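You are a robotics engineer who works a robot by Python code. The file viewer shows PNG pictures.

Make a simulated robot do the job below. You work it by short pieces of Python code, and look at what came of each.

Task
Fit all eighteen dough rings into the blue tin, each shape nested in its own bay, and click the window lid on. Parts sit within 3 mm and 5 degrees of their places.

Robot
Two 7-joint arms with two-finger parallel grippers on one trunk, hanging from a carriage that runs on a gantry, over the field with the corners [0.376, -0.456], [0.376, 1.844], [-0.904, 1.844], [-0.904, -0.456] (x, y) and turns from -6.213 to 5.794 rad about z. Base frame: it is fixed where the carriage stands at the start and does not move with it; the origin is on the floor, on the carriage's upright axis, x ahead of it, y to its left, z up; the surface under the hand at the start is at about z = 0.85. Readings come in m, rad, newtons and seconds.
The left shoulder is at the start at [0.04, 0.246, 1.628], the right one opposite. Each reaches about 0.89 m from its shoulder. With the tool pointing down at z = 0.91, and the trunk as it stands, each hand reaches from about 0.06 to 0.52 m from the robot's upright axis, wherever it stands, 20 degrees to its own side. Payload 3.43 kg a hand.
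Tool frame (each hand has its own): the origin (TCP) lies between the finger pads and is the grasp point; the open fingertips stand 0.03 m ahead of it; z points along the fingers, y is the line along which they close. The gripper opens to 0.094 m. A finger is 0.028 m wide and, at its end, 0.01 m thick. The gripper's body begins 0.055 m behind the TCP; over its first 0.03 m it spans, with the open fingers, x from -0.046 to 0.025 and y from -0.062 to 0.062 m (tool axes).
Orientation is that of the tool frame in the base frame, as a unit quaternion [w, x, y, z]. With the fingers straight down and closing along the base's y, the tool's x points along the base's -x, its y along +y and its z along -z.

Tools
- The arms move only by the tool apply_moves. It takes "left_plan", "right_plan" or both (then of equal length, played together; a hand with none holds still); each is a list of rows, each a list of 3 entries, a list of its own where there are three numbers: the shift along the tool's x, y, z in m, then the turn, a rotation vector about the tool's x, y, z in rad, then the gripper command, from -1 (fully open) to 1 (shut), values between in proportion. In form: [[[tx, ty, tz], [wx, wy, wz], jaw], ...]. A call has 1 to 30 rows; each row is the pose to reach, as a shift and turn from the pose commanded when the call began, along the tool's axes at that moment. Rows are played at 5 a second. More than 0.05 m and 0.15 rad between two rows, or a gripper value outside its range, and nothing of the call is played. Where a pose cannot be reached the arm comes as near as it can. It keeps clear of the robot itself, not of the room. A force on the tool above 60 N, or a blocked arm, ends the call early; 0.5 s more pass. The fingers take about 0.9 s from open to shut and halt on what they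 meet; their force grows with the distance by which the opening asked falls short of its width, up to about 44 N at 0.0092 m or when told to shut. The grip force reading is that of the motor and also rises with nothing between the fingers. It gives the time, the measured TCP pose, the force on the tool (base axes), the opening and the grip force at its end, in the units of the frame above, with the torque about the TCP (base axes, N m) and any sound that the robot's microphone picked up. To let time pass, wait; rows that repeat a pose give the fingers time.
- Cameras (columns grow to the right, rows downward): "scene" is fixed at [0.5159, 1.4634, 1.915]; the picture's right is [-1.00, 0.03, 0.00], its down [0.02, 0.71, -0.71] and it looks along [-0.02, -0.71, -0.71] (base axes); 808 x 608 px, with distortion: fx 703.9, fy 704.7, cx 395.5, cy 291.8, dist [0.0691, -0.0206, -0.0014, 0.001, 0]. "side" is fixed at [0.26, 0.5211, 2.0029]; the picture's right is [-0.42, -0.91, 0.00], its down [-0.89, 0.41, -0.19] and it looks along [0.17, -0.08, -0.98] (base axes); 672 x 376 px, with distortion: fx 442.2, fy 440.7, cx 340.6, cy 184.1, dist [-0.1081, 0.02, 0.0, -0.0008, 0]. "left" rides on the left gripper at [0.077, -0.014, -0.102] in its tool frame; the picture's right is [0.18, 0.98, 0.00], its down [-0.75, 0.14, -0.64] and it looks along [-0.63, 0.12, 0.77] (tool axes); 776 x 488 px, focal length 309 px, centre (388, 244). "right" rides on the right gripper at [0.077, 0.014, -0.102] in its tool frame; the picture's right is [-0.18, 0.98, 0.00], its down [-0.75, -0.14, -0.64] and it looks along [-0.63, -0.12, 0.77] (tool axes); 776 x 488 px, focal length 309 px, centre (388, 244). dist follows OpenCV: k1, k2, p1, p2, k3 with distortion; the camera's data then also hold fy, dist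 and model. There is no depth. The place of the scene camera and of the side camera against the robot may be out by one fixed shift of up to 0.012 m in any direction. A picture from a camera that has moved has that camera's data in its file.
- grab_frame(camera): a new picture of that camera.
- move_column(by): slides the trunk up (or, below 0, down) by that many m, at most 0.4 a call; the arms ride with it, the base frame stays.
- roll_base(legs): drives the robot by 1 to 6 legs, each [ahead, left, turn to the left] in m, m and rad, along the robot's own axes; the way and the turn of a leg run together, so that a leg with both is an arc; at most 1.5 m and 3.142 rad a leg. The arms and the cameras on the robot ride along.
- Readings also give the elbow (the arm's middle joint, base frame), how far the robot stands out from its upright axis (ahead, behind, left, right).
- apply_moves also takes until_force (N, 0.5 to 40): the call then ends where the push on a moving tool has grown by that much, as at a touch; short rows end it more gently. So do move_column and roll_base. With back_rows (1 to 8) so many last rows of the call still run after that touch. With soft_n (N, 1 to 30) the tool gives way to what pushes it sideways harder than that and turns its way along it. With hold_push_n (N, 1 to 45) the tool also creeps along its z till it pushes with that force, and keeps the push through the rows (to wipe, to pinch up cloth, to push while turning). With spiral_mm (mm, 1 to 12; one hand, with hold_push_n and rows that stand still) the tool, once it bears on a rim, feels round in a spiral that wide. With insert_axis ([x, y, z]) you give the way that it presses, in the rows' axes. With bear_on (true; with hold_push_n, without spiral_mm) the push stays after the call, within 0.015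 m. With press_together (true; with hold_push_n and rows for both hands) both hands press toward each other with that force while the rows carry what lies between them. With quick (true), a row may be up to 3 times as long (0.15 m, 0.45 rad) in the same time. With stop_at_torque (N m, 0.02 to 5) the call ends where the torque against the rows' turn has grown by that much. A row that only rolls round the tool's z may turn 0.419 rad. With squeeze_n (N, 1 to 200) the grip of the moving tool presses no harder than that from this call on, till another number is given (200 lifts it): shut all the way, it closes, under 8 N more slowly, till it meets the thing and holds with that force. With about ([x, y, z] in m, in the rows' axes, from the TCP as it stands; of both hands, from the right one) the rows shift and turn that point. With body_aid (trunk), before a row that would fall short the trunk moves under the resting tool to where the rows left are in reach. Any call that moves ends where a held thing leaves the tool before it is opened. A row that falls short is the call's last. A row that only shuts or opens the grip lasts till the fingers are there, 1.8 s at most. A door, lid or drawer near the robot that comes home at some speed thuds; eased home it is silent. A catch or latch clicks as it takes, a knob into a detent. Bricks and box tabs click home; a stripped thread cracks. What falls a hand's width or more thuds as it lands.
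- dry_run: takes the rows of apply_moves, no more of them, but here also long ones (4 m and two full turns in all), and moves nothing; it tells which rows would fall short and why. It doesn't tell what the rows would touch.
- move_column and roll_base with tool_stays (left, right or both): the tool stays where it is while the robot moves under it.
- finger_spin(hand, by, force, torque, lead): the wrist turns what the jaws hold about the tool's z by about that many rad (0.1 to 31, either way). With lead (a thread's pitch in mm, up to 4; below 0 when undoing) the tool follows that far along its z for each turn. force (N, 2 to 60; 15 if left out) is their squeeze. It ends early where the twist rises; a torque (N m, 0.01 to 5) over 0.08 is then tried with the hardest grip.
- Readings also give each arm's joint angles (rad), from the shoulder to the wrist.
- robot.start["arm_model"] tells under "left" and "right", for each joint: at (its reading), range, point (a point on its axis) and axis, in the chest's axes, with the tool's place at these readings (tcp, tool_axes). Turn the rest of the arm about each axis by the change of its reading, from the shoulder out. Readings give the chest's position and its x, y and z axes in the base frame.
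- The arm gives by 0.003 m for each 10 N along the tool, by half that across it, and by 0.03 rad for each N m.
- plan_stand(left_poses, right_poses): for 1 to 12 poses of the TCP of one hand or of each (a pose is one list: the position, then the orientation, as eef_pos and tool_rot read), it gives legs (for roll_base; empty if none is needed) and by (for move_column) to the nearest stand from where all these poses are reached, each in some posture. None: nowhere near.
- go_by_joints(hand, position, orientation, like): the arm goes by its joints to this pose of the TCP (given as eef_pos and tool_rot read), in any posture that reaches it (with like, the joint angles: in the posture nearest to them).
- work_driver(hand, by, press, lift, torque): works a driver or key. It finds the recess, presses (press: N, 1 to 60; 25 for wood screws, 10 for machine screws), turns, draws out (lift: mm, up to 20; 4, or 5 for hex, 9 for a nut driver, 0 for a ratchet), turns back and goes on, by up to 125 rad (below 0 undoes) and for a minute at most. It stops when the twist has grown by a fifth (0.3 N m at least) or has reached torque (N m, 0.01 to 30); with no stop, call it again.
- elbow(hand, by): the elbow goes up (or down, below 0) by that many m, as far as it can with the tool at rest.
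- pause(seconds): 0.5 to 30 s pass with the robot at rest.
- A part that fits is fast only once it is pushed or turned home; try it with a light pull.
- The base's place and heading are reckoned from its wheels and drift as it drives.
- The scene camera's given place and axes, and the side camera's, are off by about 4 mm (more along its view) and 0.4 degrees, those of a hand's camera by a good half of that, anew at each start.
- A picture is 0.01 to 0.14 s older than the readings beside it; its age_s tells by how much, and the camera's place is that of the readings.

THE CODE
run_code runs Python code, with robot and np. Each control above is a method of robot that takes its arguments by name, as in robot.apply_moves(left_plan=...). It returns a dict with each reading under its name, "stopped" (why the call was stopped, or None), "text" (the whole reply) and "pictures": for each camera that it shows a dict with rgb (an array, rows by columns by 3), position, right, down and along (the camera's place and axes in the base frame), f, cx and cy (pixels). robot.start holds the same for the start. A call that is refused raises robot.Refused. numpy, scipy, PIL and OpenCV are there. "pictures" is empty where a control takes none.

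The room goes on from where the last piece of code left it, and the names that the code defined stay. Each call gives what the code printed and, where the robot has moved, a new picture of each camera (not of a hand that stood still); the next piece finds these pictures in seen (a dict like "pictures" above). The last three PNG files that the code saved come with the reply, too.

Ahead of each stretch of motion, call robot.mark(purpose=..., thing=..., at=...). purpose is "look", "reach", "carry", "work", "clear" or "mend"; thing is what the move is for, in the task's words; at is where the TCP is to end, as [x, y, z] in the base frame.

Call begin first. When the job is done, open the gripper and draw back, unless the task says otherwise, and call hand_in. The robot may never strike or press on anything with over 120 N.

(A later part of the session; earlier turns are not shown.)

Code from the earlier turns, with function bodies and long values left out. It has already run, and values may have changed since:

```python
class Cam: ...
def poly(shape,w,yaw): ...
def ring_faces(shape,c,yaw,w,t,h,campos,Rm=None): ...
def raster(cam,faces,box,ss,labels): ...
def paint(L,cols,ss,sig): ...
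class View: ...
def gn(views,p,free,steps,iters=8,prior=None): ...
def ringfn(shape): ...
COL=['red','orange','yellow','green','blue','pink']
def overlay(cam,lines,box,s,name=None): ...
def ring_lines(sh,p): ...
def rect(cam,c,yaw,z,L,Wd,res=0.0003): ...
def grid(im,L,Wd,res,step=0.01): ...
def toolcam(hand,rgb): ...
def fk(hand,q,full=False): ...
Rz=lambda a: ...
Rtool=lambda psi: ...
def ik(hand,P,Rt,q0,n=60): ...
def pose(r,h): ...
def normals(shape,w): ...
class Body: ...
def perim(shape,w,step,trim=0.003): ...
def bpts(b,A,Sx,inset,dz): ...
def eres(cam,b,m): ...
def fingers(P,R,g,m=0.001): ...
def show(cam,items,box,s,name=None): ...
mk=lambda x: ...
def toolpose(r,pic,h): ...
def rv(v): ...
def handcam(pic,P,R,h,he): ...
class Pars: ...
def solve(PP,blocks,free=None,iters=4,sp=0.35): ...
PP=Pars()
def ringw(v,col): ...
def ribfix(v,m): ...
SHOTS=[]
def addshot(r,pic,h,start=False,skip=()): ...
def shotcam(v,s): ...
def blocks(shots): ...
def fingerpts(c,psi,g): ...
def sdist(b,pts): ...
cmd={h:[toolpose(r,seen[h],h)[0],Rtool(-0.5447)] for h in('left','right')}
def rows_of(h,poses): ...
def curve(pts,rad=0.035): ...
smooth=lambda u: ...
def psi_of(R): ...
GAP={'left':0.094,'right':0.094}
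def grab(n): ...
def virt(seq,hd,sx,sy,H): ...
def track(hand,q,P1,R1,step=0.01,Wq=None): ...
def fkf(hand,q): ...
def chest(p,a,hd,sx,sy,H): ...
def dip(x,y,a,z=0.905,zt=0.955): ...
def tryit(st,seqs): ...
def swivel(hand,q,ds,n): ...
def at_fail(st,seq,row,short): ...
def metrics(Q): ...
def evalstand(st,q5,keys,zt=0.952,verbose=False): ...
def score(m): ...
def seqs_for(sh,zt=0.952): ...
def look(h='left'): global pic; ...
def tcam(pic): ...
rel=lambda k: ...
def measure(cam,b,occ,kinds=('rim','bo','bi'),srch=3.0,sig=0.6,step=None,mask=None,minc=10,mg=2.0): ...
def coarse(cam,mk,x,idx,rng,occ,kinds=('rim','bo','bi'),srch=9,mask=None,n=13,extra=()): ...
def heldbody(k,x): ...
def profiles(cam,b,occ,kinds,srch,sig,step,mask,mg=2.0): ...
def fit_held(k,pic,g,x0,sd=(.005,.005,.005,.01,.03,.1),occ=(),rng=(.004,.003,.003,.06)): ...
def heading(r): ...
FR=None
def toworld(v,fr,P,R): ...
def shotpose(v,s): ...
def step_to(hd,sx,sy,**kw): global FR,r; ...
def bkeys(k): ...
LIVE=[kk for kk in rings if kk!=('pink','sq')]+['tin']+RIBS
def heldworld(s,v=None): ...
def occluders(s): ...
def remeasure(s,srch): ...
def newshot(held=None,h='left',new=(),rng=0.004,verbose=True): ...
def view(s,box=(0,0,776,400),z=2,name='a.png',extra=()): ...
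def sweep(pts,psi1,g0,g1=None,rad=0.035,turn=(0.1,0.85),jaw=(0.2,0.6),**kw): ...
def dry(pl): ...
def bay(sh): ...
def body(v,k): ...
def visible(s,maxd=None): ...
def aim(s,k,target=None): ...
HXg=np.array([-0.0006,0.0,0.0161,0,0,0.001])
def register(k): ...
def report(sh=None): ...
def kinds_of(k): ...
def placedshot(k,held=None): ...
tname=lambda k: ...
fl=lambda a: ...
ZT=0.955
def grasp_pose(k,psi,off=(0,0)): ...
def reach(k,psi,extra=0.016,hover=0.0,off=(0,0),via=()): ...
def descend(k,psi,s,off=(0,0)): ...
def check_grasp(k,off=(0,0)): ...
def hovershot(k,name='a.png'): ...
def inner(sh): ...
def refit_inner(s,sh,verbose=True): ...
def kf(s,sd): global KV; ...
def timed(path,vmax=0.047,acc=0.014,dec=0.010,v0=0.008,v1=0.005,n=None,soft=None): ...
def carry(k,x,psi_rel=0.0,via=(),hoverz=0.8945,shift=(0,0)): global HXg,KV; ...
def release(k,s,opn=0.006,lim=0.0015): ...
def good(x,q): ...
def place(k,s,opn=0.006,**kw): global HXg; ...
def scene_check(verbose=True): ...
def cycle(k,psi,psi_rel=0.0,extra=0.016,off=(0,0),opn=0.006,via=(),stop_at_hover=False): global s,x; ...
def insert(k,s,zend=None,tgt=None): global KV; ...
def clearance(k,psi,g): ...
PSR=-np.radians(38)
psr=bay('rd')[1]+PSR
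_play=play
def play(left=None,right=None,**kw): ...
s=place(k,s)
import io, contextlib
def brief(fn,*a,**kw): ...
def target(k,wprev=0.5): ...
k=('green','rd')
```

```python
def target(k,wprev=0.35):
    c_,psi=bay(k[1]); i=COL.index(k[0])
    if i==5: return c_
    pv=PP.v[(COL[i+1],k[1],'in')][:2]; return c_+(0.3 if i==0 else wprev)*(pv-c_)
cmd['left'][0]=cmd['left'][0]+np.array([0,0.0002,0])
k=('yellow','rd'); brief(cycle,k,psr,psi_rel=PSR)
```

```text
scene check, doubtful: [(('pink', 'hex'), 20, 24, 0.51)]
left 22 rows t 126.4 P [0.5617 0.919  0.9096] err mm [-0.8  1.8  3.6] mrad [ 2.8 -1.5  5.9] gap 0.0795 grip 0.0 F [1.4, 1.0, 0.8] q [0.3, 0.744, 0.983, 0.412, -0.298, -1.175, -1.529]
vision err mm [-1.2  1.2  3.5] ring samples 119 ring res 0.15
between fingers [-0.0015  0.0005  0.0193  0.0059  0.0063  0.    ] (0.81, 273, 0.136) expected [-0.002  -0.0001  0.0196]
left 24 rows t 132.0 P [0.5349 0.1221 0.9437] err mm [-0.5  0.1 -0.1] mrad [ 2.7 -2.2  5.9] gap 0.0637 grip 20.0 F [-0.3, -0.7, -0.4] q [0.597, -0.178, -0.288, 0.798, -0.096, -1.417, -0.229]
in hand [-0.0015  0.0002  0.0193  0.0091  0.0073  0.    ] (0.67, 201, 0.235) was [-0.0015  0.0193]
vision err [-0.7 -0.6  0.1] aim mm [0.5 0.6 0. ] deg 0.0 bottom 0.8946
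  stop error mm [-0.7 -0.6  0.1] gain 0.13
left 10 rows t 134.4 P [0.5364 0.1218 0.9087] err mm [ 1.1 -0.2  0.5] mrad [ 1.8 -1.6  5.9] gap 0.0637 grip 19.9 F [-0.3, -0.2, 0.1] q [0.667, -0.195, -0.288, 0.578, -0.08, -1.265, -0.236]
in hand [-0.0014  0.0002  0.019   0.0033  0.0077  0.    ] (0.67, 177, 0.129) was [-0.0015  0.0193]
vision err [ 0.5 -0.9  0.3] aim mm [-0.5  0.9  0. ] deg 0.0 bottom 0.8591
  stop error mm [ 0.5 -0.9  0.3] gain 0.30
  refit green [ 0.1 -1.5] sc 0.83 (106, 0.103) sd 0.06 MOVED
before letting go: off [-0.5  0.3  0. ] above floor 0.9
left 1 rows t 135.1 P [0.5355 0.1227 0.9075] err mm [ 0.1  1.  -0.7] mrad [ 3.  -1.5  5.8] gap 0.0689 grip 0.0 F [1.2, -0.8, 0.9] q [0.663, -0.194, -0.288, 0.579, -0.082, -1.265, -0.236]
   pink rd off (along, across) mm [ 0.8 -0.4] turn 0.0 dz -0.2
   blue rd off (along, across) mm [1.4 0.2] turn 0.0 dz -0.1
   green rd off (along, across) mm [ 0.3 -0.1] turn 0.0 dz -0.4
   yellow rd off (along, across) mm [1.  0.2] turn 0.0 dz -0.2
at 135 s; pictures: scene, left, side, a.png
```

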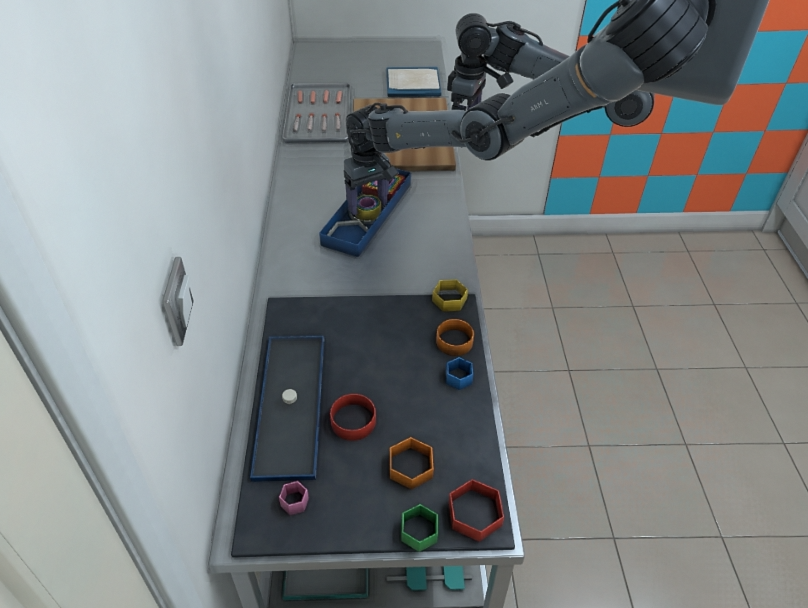

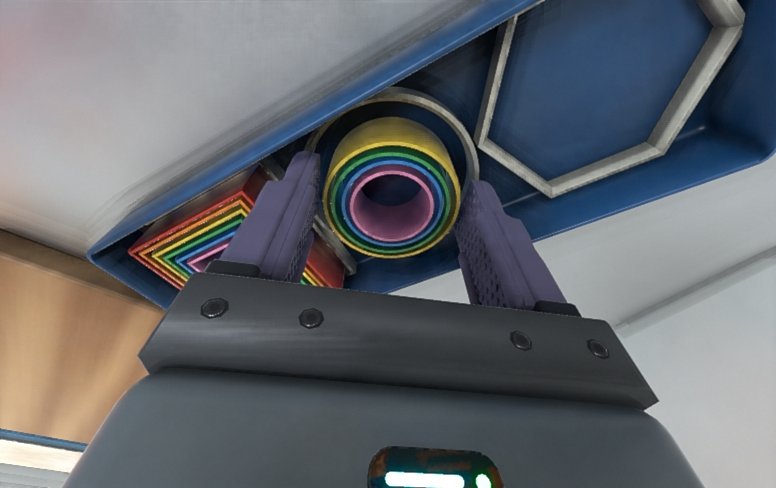

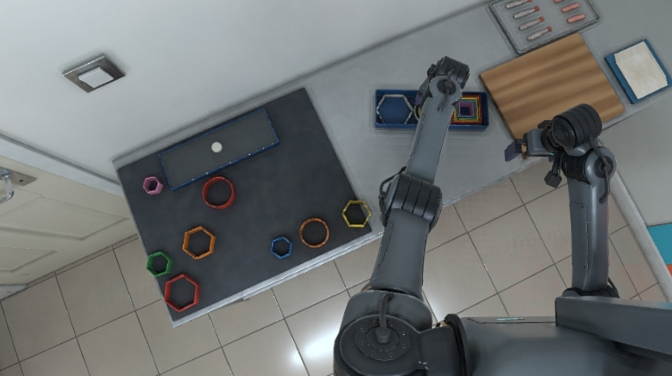

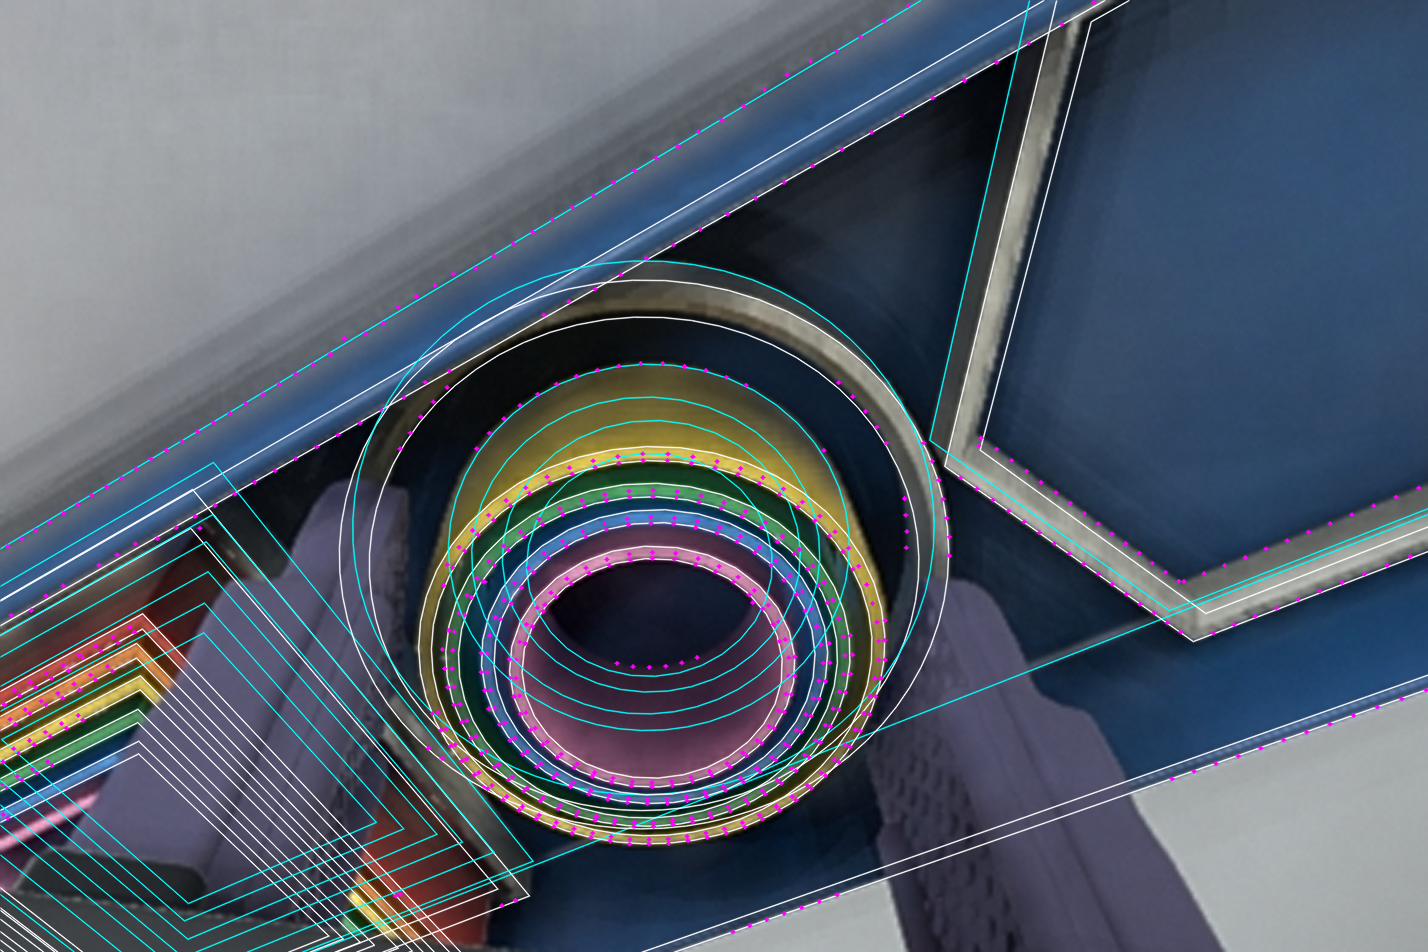

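```python
cmd['left'][1]=rv([0.0025,0.0005,0.002])@cmd['left'][1]
k=('orange','rd'); brief(cycle,k,psr,psi_rel=PSR,opn=0.0055)
```

```text
scene check, doubtful: [(('pink', 'hex'), 21, 24, 0.51)]
left 15 rows t 139.3 P [0.3652 0.5422 0.9066] err mm [0.7 0.2 0.6] mrad [-0.1  2.7  3.8] gap 0.0867 grip 0.0 F [0.0, -0.7, 0.3] q [-0.393, -0.209, 0.407, 1.929, 0.298, -1.484, -1.412]
vision err mm [ 0.6 -0.1  0.5] ring samples 137 ring res 0.12
between fingers [ 0.0005 -0.0005  0.0164  0.0017  0.006   0.    ] (0.75, 311, 0.129) expected [ 0.0001 -0.0007  0.0166]
left 17 rows t 143.6 P [0.5356 0.1194 0.9406] err mm [-0.7 -0.6 -0.3] mrad [0.2 2.5 3.8] gap 0.072 grip 21.6 F [-0.2, 0.5, 0.1] q [0.611, -0.253, -0.244, 0.735, 0.316, -1.379, -0.628]
in hand [0.0002 0.0003 0.0167 0.0053 0.0059 0.    ] (0.57, 212, 0.275) was [0.0005 0.0164]
vision err [-0.5 -0.8 -0.4] aim mm [0.5 0.9 0. ] deg 0.0 bottom 0.8941
  stop error mm [-0.5 -0.8 -0.4] gain 0.12
left 10 rows t 146.0 P [0.5369 0.1209 0.9042] err mm [ 0.6  0.9 -1. ] mrad [0.3 1.4 4.8] gap 0.072 grip 21.1 F [0.1, -0.8, 0.7] q [0.688, -0.267, -0.185, 0.503, 0.246, -1.22, -0.578]
in hand [ 0.0004  0.0002  0.0163 -0.0006  0.0036  0.    ] (0.47, 190, 0.158) was [0.0005 0.0164]
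vision err [-0.2  0.2 -0.7] aim mm [ 0.2 -0.3  0. ] deg 0.0 bottom 0.8581
  stop error mm [-0.2  0.2 -0.7] gain 0.29
before letting go: off [ 0.1 -0.5  0. ] above floor -0.2
left 1 rows t 146.8 P [0.5366 0.1204 0.9041] err mm [ 0.4  0.3 -0.8] mrad [0.2 1.4 4.8] gap 0.0767 grip 0.1 F [0.0, -0.3, 0.0] q [0.688, -0.269, -0.185, 0.501, 0.244, -1.218, -0.578]
   pink rd off (along, across) mm [ 0.8 -0.4] turn 0.0 dz -0.2
   blue rd off (along, across) mm [1.4 0.2] turn 0.0 dz -0.1
   green rd off (along, across) mm [ 0.3 -0.1] turn 0.0 dz -0.4
   yellow rd off (along, across) mm [0.9 0.2] turn 0.0 dz -0.2
   orange rd off (along, across) mm [ 0.5 -0. ] turn 0.0 dz -0.2
at 147 s; pictures: scene, left, side, a.png
```

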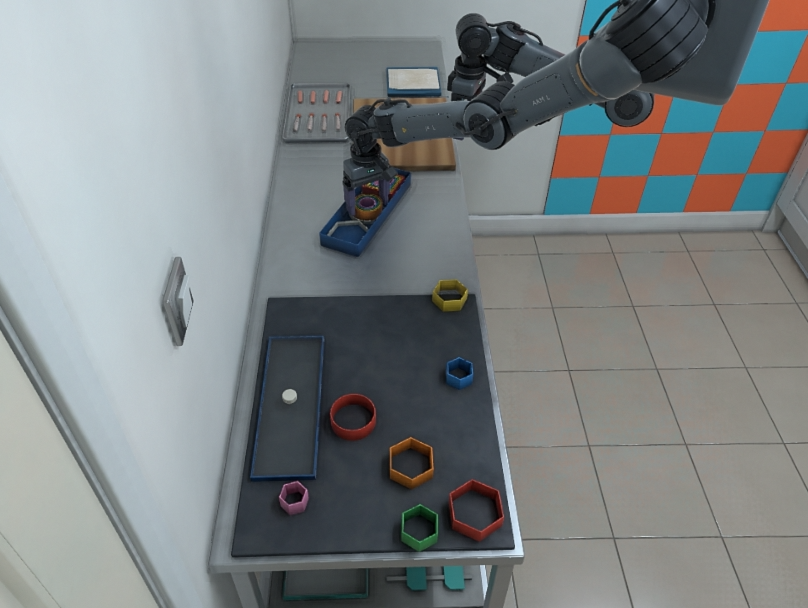

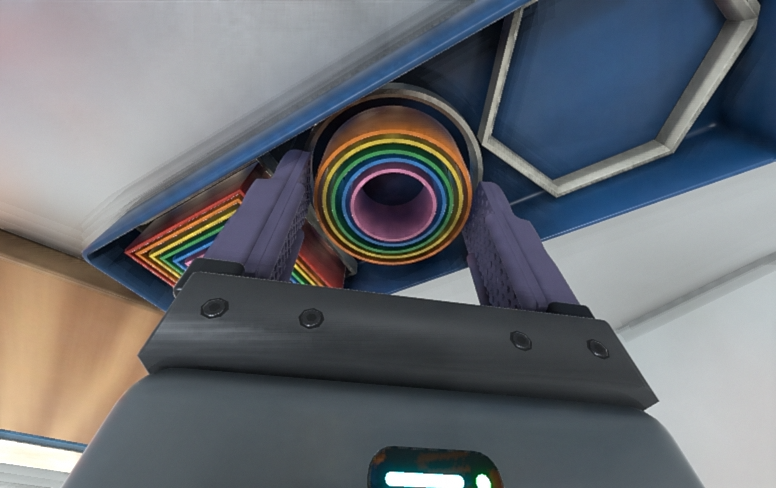

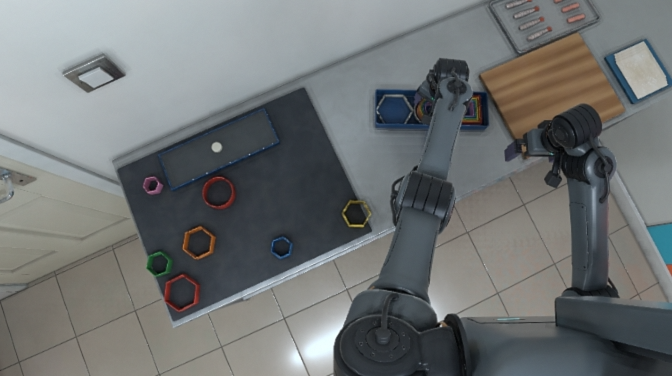

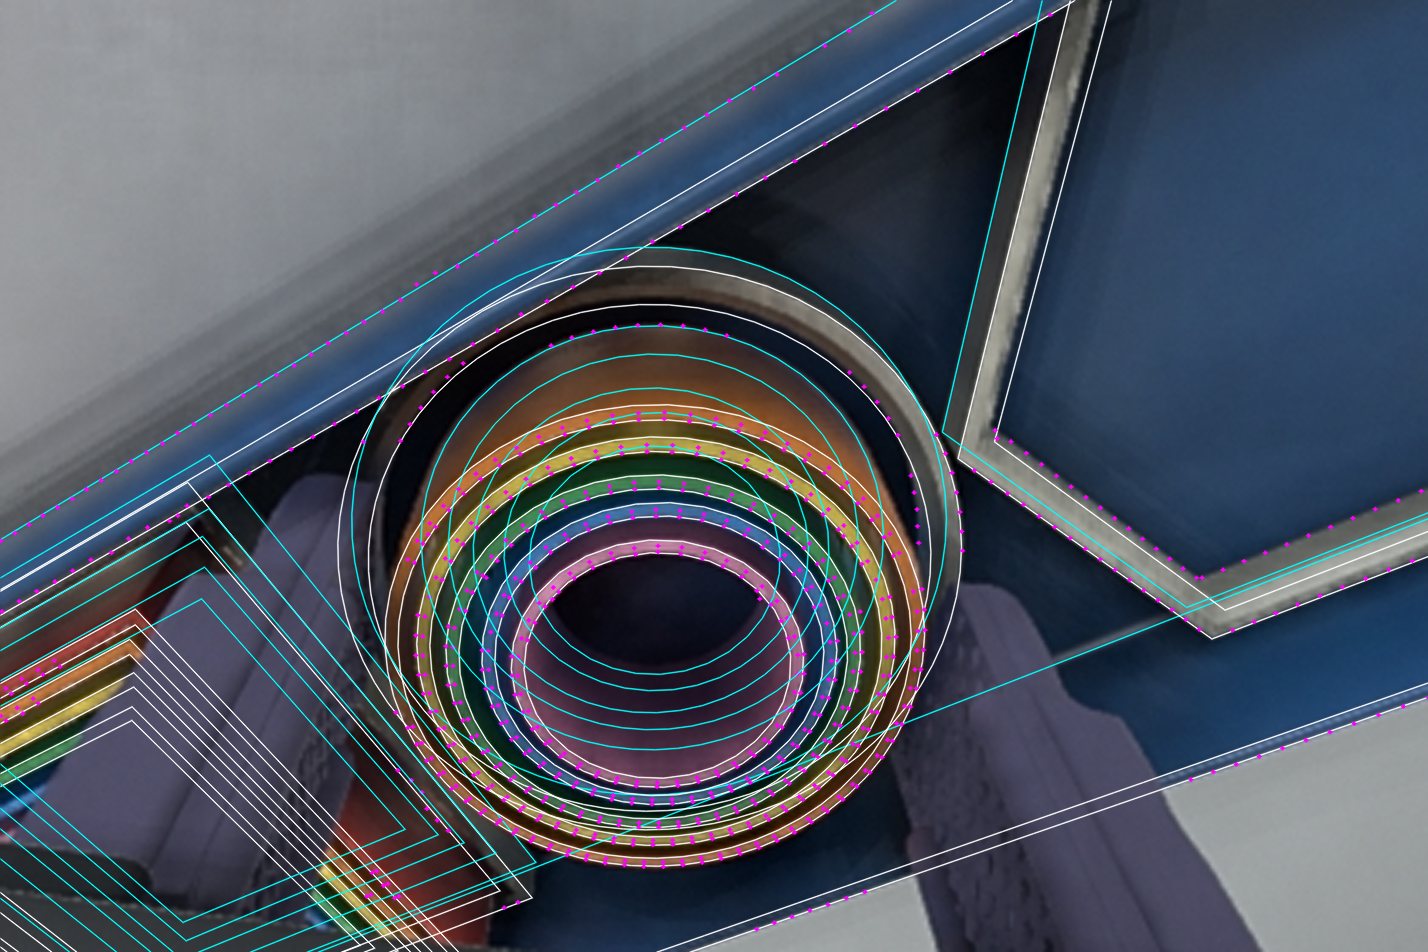

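```python
def tinroom(k,s,g):
    d,dpsi,zb=aim(s,k,target(k)); P,R=shotpose(PP.v,s); pts=fingerpts((P+d)[:2],psi_of(R)+dpsi,g)
    t=body(PP.v,'tin'); loc=((np.c_[pts,np.zeros(len(pts))]-t.c)@t.R)[:,:2]
    o={'end':t.w[0]/2-t.t-np.abs(loc[:,0]).max(),'side':t.w[1]/2-t.t-np.abs(loc[:,1]).max()}
    for j in LIVE:
        if j!='tin' and len(j)==3 and j[0]=='red': o[j[1]]=sdist(body(PP.v,j),pts)
    print('finger room mm',{a:round(float(b)*1000,1) for a,b in o.items()})
k=('red','rd'); brief(cycle,k,np.radians(-52),psi_rel=PSR,stop_at_hover=True); tinroom(k,s,0.084)
```

```text
scene check, doubtful: [(('pink', 'hex'), 21, 24, 0.52)]
left 18 rows t 150.9 P [0.5641 0.7262 0.9077] err mm [1.6 0.6 1.7] mrad [ 3.1  0.3 -3.9] gap 0.0921 grip 0.0 F [0.7, -0.5, -0.6] q [0.188, 0.202, 0.841, 1.21, 0.136, -1.484, -1.457]
vision err mm [1.2 0.1 1.9] ring samples 149 ring res 0.13
between fingers [ 0.0007 -0.0011  0.0177  0.0026  0.0046  0.    ] (0.78, 344, 0.185) expected [ 0.0005 -0.0017  0.0177]
left 20 rows t 155.8 P [0.5357 0.1196 0.9416] err mm [-0.7 -0.  -0.6] mrad [2.9 0.7 4.3] gap 0.0796 grip 20.4 F [-0.3, 0.1, -0.1] q [0.611, -0.253, -0.25, 0.737, 0.319, -1.382, -0.627]
in hand [-0.      0.0004  0.0177  0.0115  0.0069  0.    ] (0.51, 229, 0.261) was [0.0007 0.0177]
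   pink rd off (along, across) mm [ 0.8 -0.5] turn 0.0 dz -0.3
   blue rd off (along, across) mm [1.3 0.1] turn 0.0 dz -0.2
   green rd off (along, across) mm [ 0.3 -0.1] turn 0.0 dz -0.4
   yellow rd off (along, across) mm [0.8 0.2] turn 0.0 dz -0.3
   orange rd off (along, across) mm [ 0.5 -0. ] turn 0.0 dz -0.2
vision err [-1.  -0.7 -0.5] aim mm [1.  0.7 0. ] deg 0.0 bottom 0.894
  stop error mm [-1.  -0.7 -0.5] gain 0.12
waiting at the hover

finger room mm {'end': 99.0, 'side': 3.4, 'sq': 3.7}
at 156 s; pictures: scene, left, side, a.png
```

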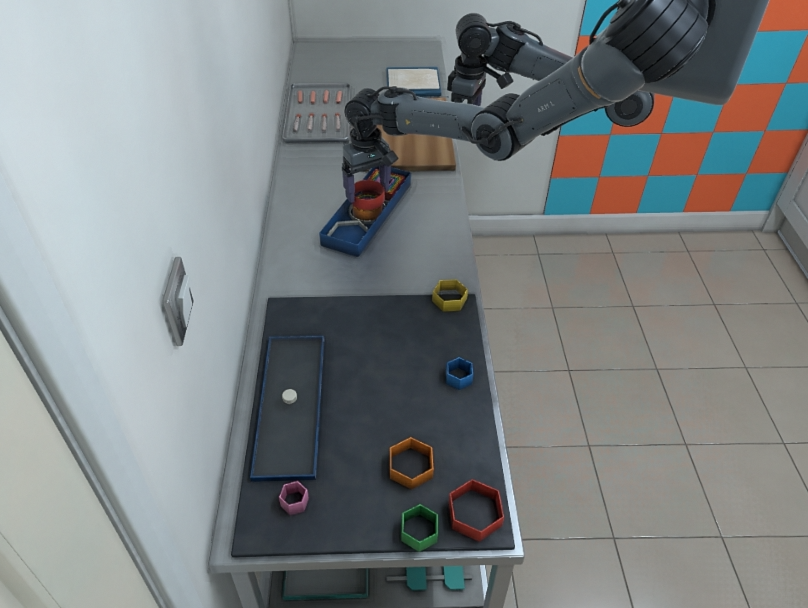

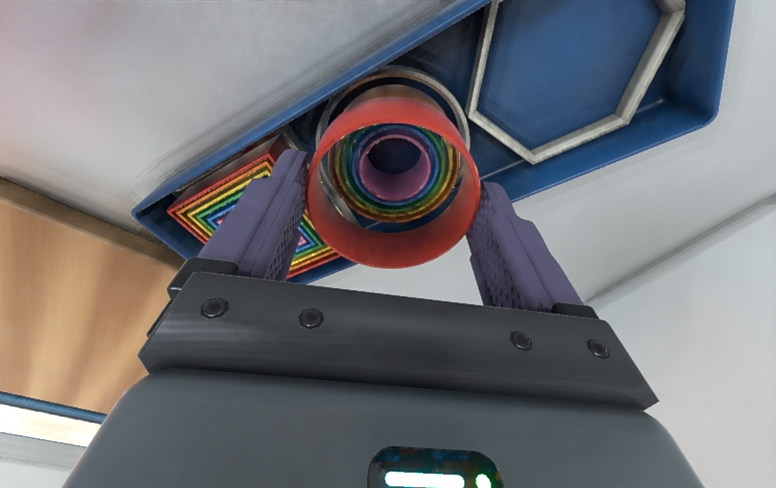

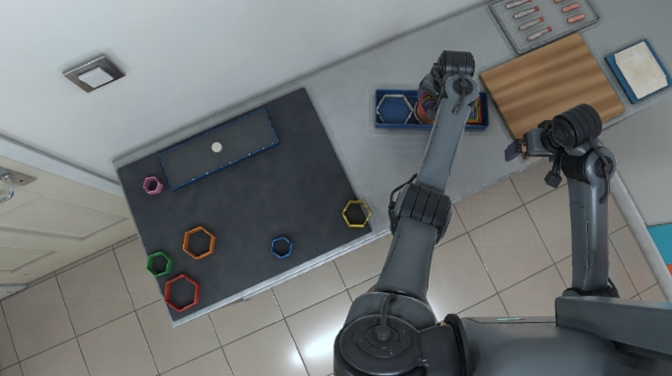

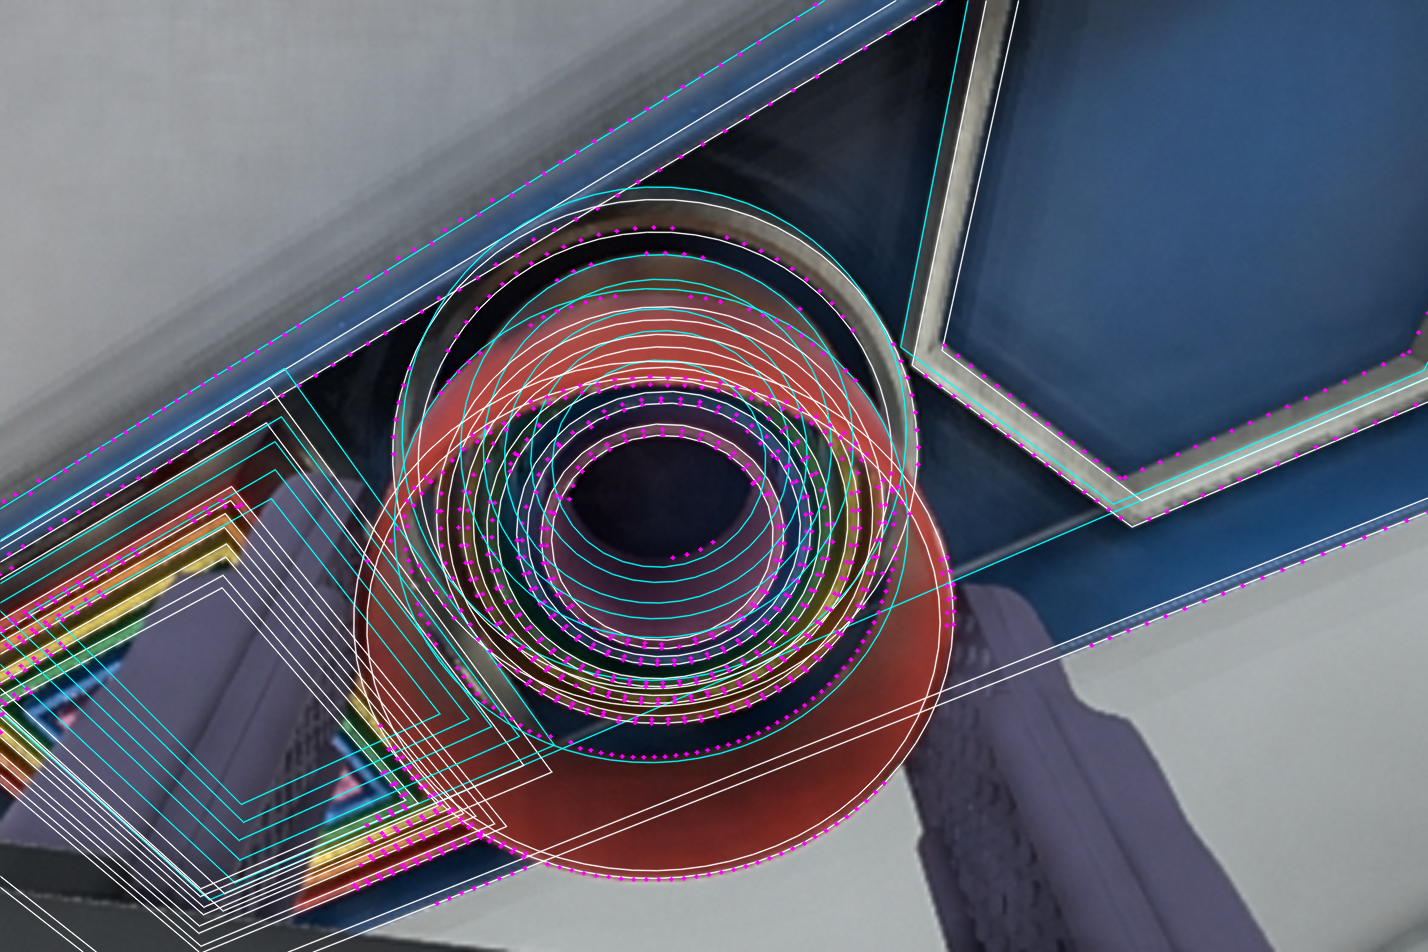

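```python
HXg[0]=0.0001; HXg[1]=0.0002; s['held']=(k,HXg)
def _p():
    global s
    s=place(k,s,opn=0.005)
brief(_p); refit_inner(s,'sq',False); report('sq')
```

```text
left 11 rows t 158.5 P [0.5369 0.1211 0.9069] err mm [1.  1.1 0.4] mrad [2.1 0.6 3. ] gap 0.0796 grip 20.5 F [0.1, 0.9, 0.2] q [0.688, -0.267, -0.19, 0.506, 0.25, -1.227, -0.579]
in hand [-0.      0.0003  0.0177  0.0028  0.0003  0.    ] (0.42, 204, 0.142) was [0.0001 0.0177]
vision err [ 0.6 -0.1  0.2] aim mm [-0.6  0.1  0. ] deg 0.0 bottom 0.859
  stop error mm [ 0.6 -0.1  0.2] gain 0.29
before letting go: off [-0.7  0.   0. ] above floor 0.7
left 1 rows t 159.2 P [0.5372 0.121  0.9071] err mm [1.1 1.1 0.5] mrad [2.  0.7 3. ] gap 0.0834 grip 0.0 F [0.0, 0.4, 0.6] q [0.688, -0.267, -0.19, 0.508, 0.25, -1.227, -0.579]
   pink rd off (along, across) mm [ 0.8 -0.4] turn 0.0 dz -0.2
   blue rd off (along, across) mm [1.3 0.1] turn 0.0 dz -0.2
   green rd off (along, across) mm [ 0.3 -0.1] turn 0.0 dz -0.4
   yellow rd off (along, across) mm [0.8 0.2] turn 0.0 dz -0.3
   orange rd off (along, across) mm [ 0.4 -0.1] turn 0.0 dz -0.3
   red rd off (along, across) mm [ 0.6 -0.8] turn 0.0 dz -0.3

  not seen ('green', 'sq', 'in')
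  not seen ('blue', 'sq', 'in')
  not seen ('pink', 'sq', 'in')
   pink sq off (along, across) mm [0.7 0.2] turn 0.1 dz -0.1
   blue sq off (along, across) mm [0.4 0.2] turn 0.2 dz -0.2
   green sq off (along, across) mm [0.1 0.5] turn -0.2 dz -0.4
   yellow sq off (along, across) mm [0.6 0.3] turn 0.4 dz -0.5
   orange sq off (along, across) mm [-0.   0.4] turn 0.2 dz -0.3
   red sq off (along, across) mm [-0.2 -3.6] turn 0.1 dz -0.3
at 159 s; pictures: scene, left, side, a.png
```

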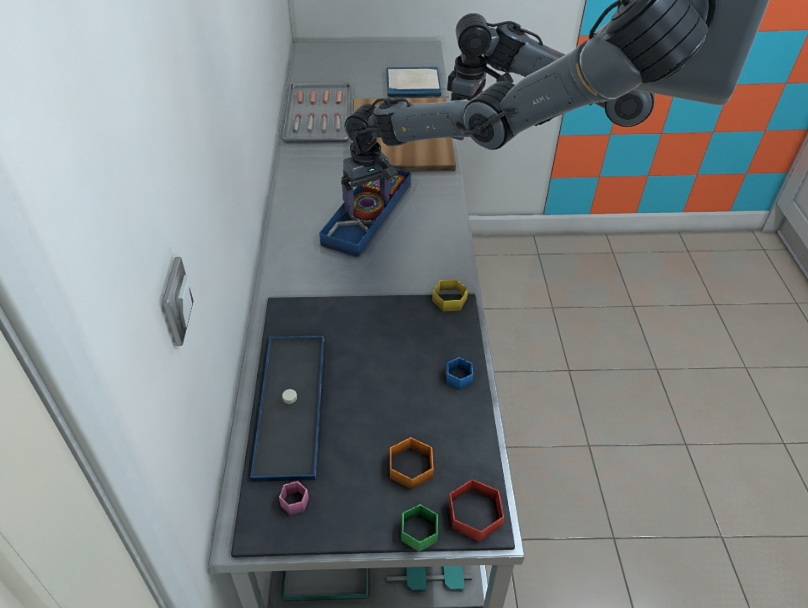

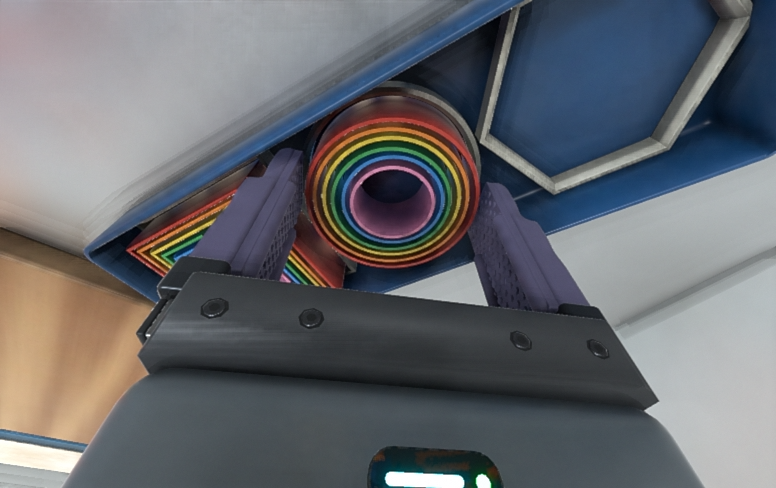

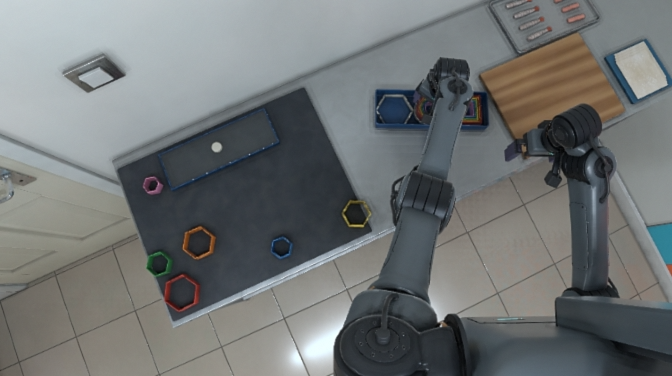

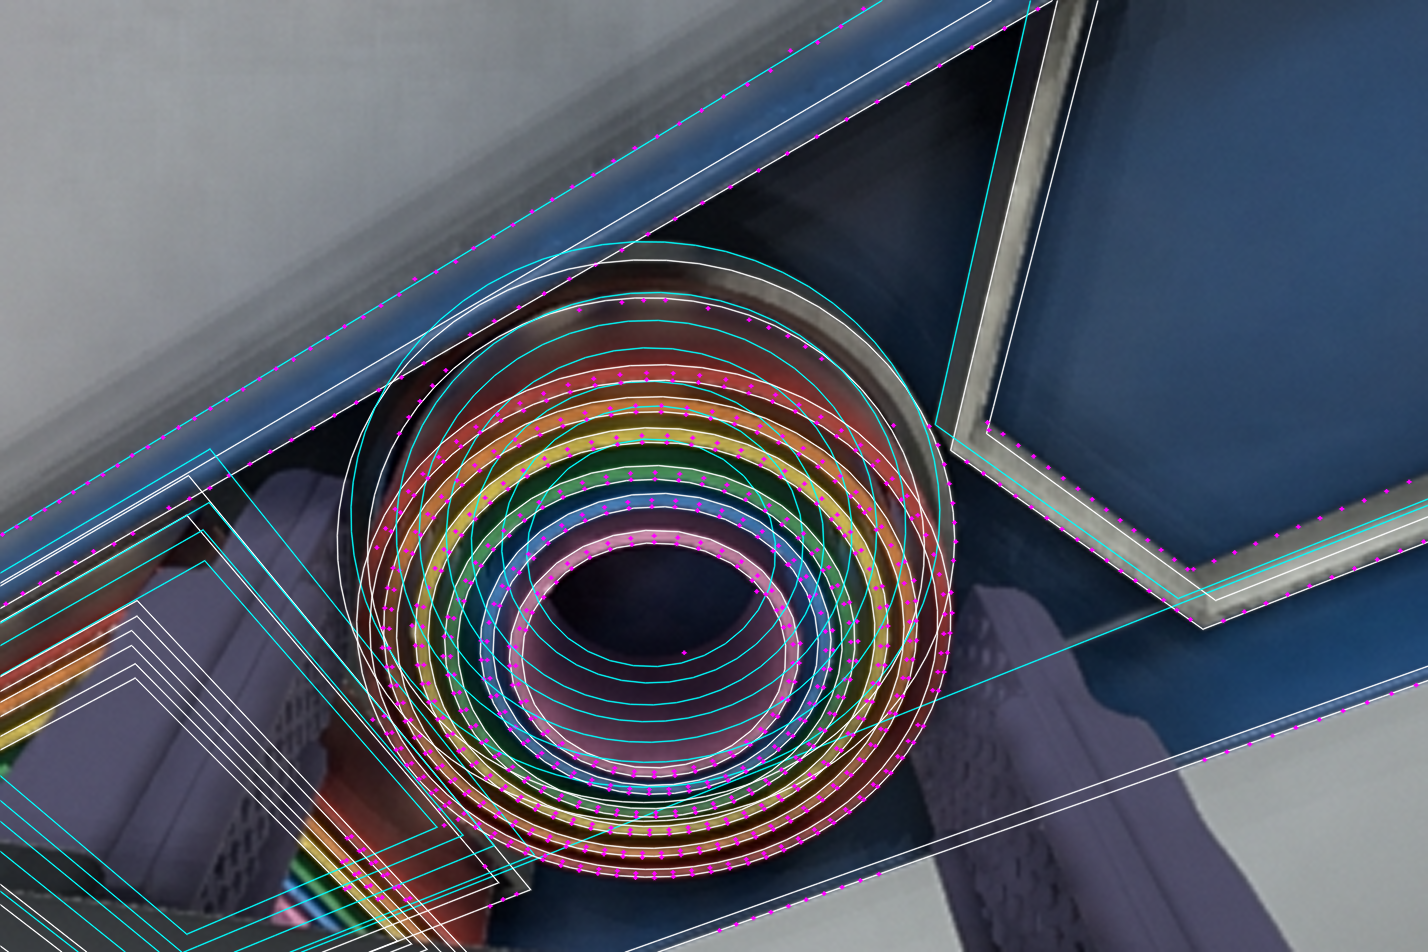

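```python
kk=('red','sq','in'); c_,_=bay('sq'); PP.v[kk][:2]=c_+Rz(PP.v['tin'][3])[:2,:2]@[-0.0001,-0.0005]; s['m'].pop(kk,None)
for t in SHOTS[34:-1]:
    if kk not in t['live']: t['live'].append(kk)
for t in SHOTS[34:38]: remeasure(t,1.5)
P,R=cmd['left']
robot.mark(purpose="clear",thing="red round ring",at=fl([P[0],P[1],ZT]))
play(left=[(p,R,GAP['left']) for p in timed(curve([P,[P[0],P[1],ZT]]),v1=.01)])
s=newshot(); solve(PP,blocks([s]+SHOTS[34:38]),[s['key'],kk]); refit_inner(s,'rd',False); report(); kf(s,0.0008); view(s,(100,0,620,300),3,'b.png')
eb=cmd['left'][0]-shotpose(PP.v,s)[0]
k=('pink','hex'); print(PP.v[k],PP.post.get(k))
robot.mark(purpose="reach",thing="pink hexagon ring",at=fl(grasp_pose(k,0)))
step_to(-0.32,0.155,0.57)
s=newshot(); print(PP.v[FR]); cmd['left'][0]=shotpose(PP.v,s)[0]+eb; KV=0.0007**2
c=shotcam(PP.v,SHOTS[0]); c.rgb=grab('scene')['pictures']['scene']['rgb']
b=body(PP.v,k); m=measure(c,b,[],('rim',),srch=2,sig=.7); show(c,[(b,m)],(265,470,325,525),14,'a.png');
```

```text
left 3 rows t 160.2 P [0.5363 0.1199 0.9546] err mm [ 0.2 -0.  -0.4] mrad [ 2.1 -1.6  4. ] gap 0.0834 grip 0.0 F [-0.4, -0.6, -0.1] q [0.597, -0.243, -0.269, 0.798, 0.33, -1.431, -0.63]
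shot61 coarse [ 0.     -0.0005  0.    ] 0.64 (1350, 0.103) d [-0.0003 -0.0006  0.     -0.002  -0.0017  0.0005] {'tin': 217, 'ribsq': 22, 'ribrd': 27, 'ribhex': 95, 'blusq': 8, 'gresq': 19, 'yelsq': 45, 'orasq': 74, 'redsq': 111, 'pinrd': 89, 'blurd': 97, 'grerd': 115, 'yelrd': 128, 'orard': 146, 'redrd': 157}
   pink sq off (along, across) mm [0.7 0.2] turn 0.1 dz -0.1
   blue sq off (along, across) mm [0.4 0.2] turn 0.2 dz -0.2
   green sq off (along, across) mm [0.1 0.5] turn -0.2 dz -0.4
   yellow sq off (along, across) mm [0.6 0.3] turn 0.4 dz -0.5
   orange sq off (along, across) mm [-0.   0.4] turn 0.2 dz -0.3
   red sq off (along, across) mm [-0.  -0.5] turn 0.1 dz -0.2
   pink rd off (along, across) mm [ 0.8 -0.4] turn 0.0 dz -0.2
   blue rd off (along, across) mm [1.3 0.1] turn 0.0 dz -0.2
   green rd off (along, across) mm [ 0.3 -0.1] turn 0.0 dz -0.4
   yellow rd off (along, across) mm [0.8 0.2] turn 0.0 dz -0.3
   orange rd off (along, across) mm [ 0.4 -0.1] turn 0.0 dz -0.3
   red rd off (along, across) mm [ 0.6 -0.8] turn 0.0 dz -0.3
  stop error mm [-0.1 -0.6 -0.4] gain 0.14
[0.656  0.8806 0.5735] None
left [0.6103 0.2185 0.9545] -0.9850703482528316 -0.9879970867912522
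right [0.3921 0.0868 1.0535] -0.3239509361441115 -0.32249262046212235
None [0.0402, 0.3514, 1.478] -0.3223513828352375 0.0834 [0.599, -0.244, -0.269, 0.794, 0.328, -1.429, -0.628] 21
shot62 coarse [ 0.0005 -0.0005  0.    ] 0.66 (1418, 0.114) d [-0.     -0.      0.      0.0004 -0.0007  0.0001] {'tin': 66, 'ribsq': 17, 'ribrd': 15, 'ribhex': 139, 'pinsq': 87, 'blusq': 107, 'gresq': 117, 'yelsq': 151, 'orasq': 127, 'redsq': 140, 'pinrd': 56, 'blurd': 63, 'grerd': 67, 'yelrd': 80, 'orard': 89, 'redrd': 97}
[-0.0003  0.0003  0.0009]
at 161 s; pictures: scene, right, left, side, b.png, a.png
```

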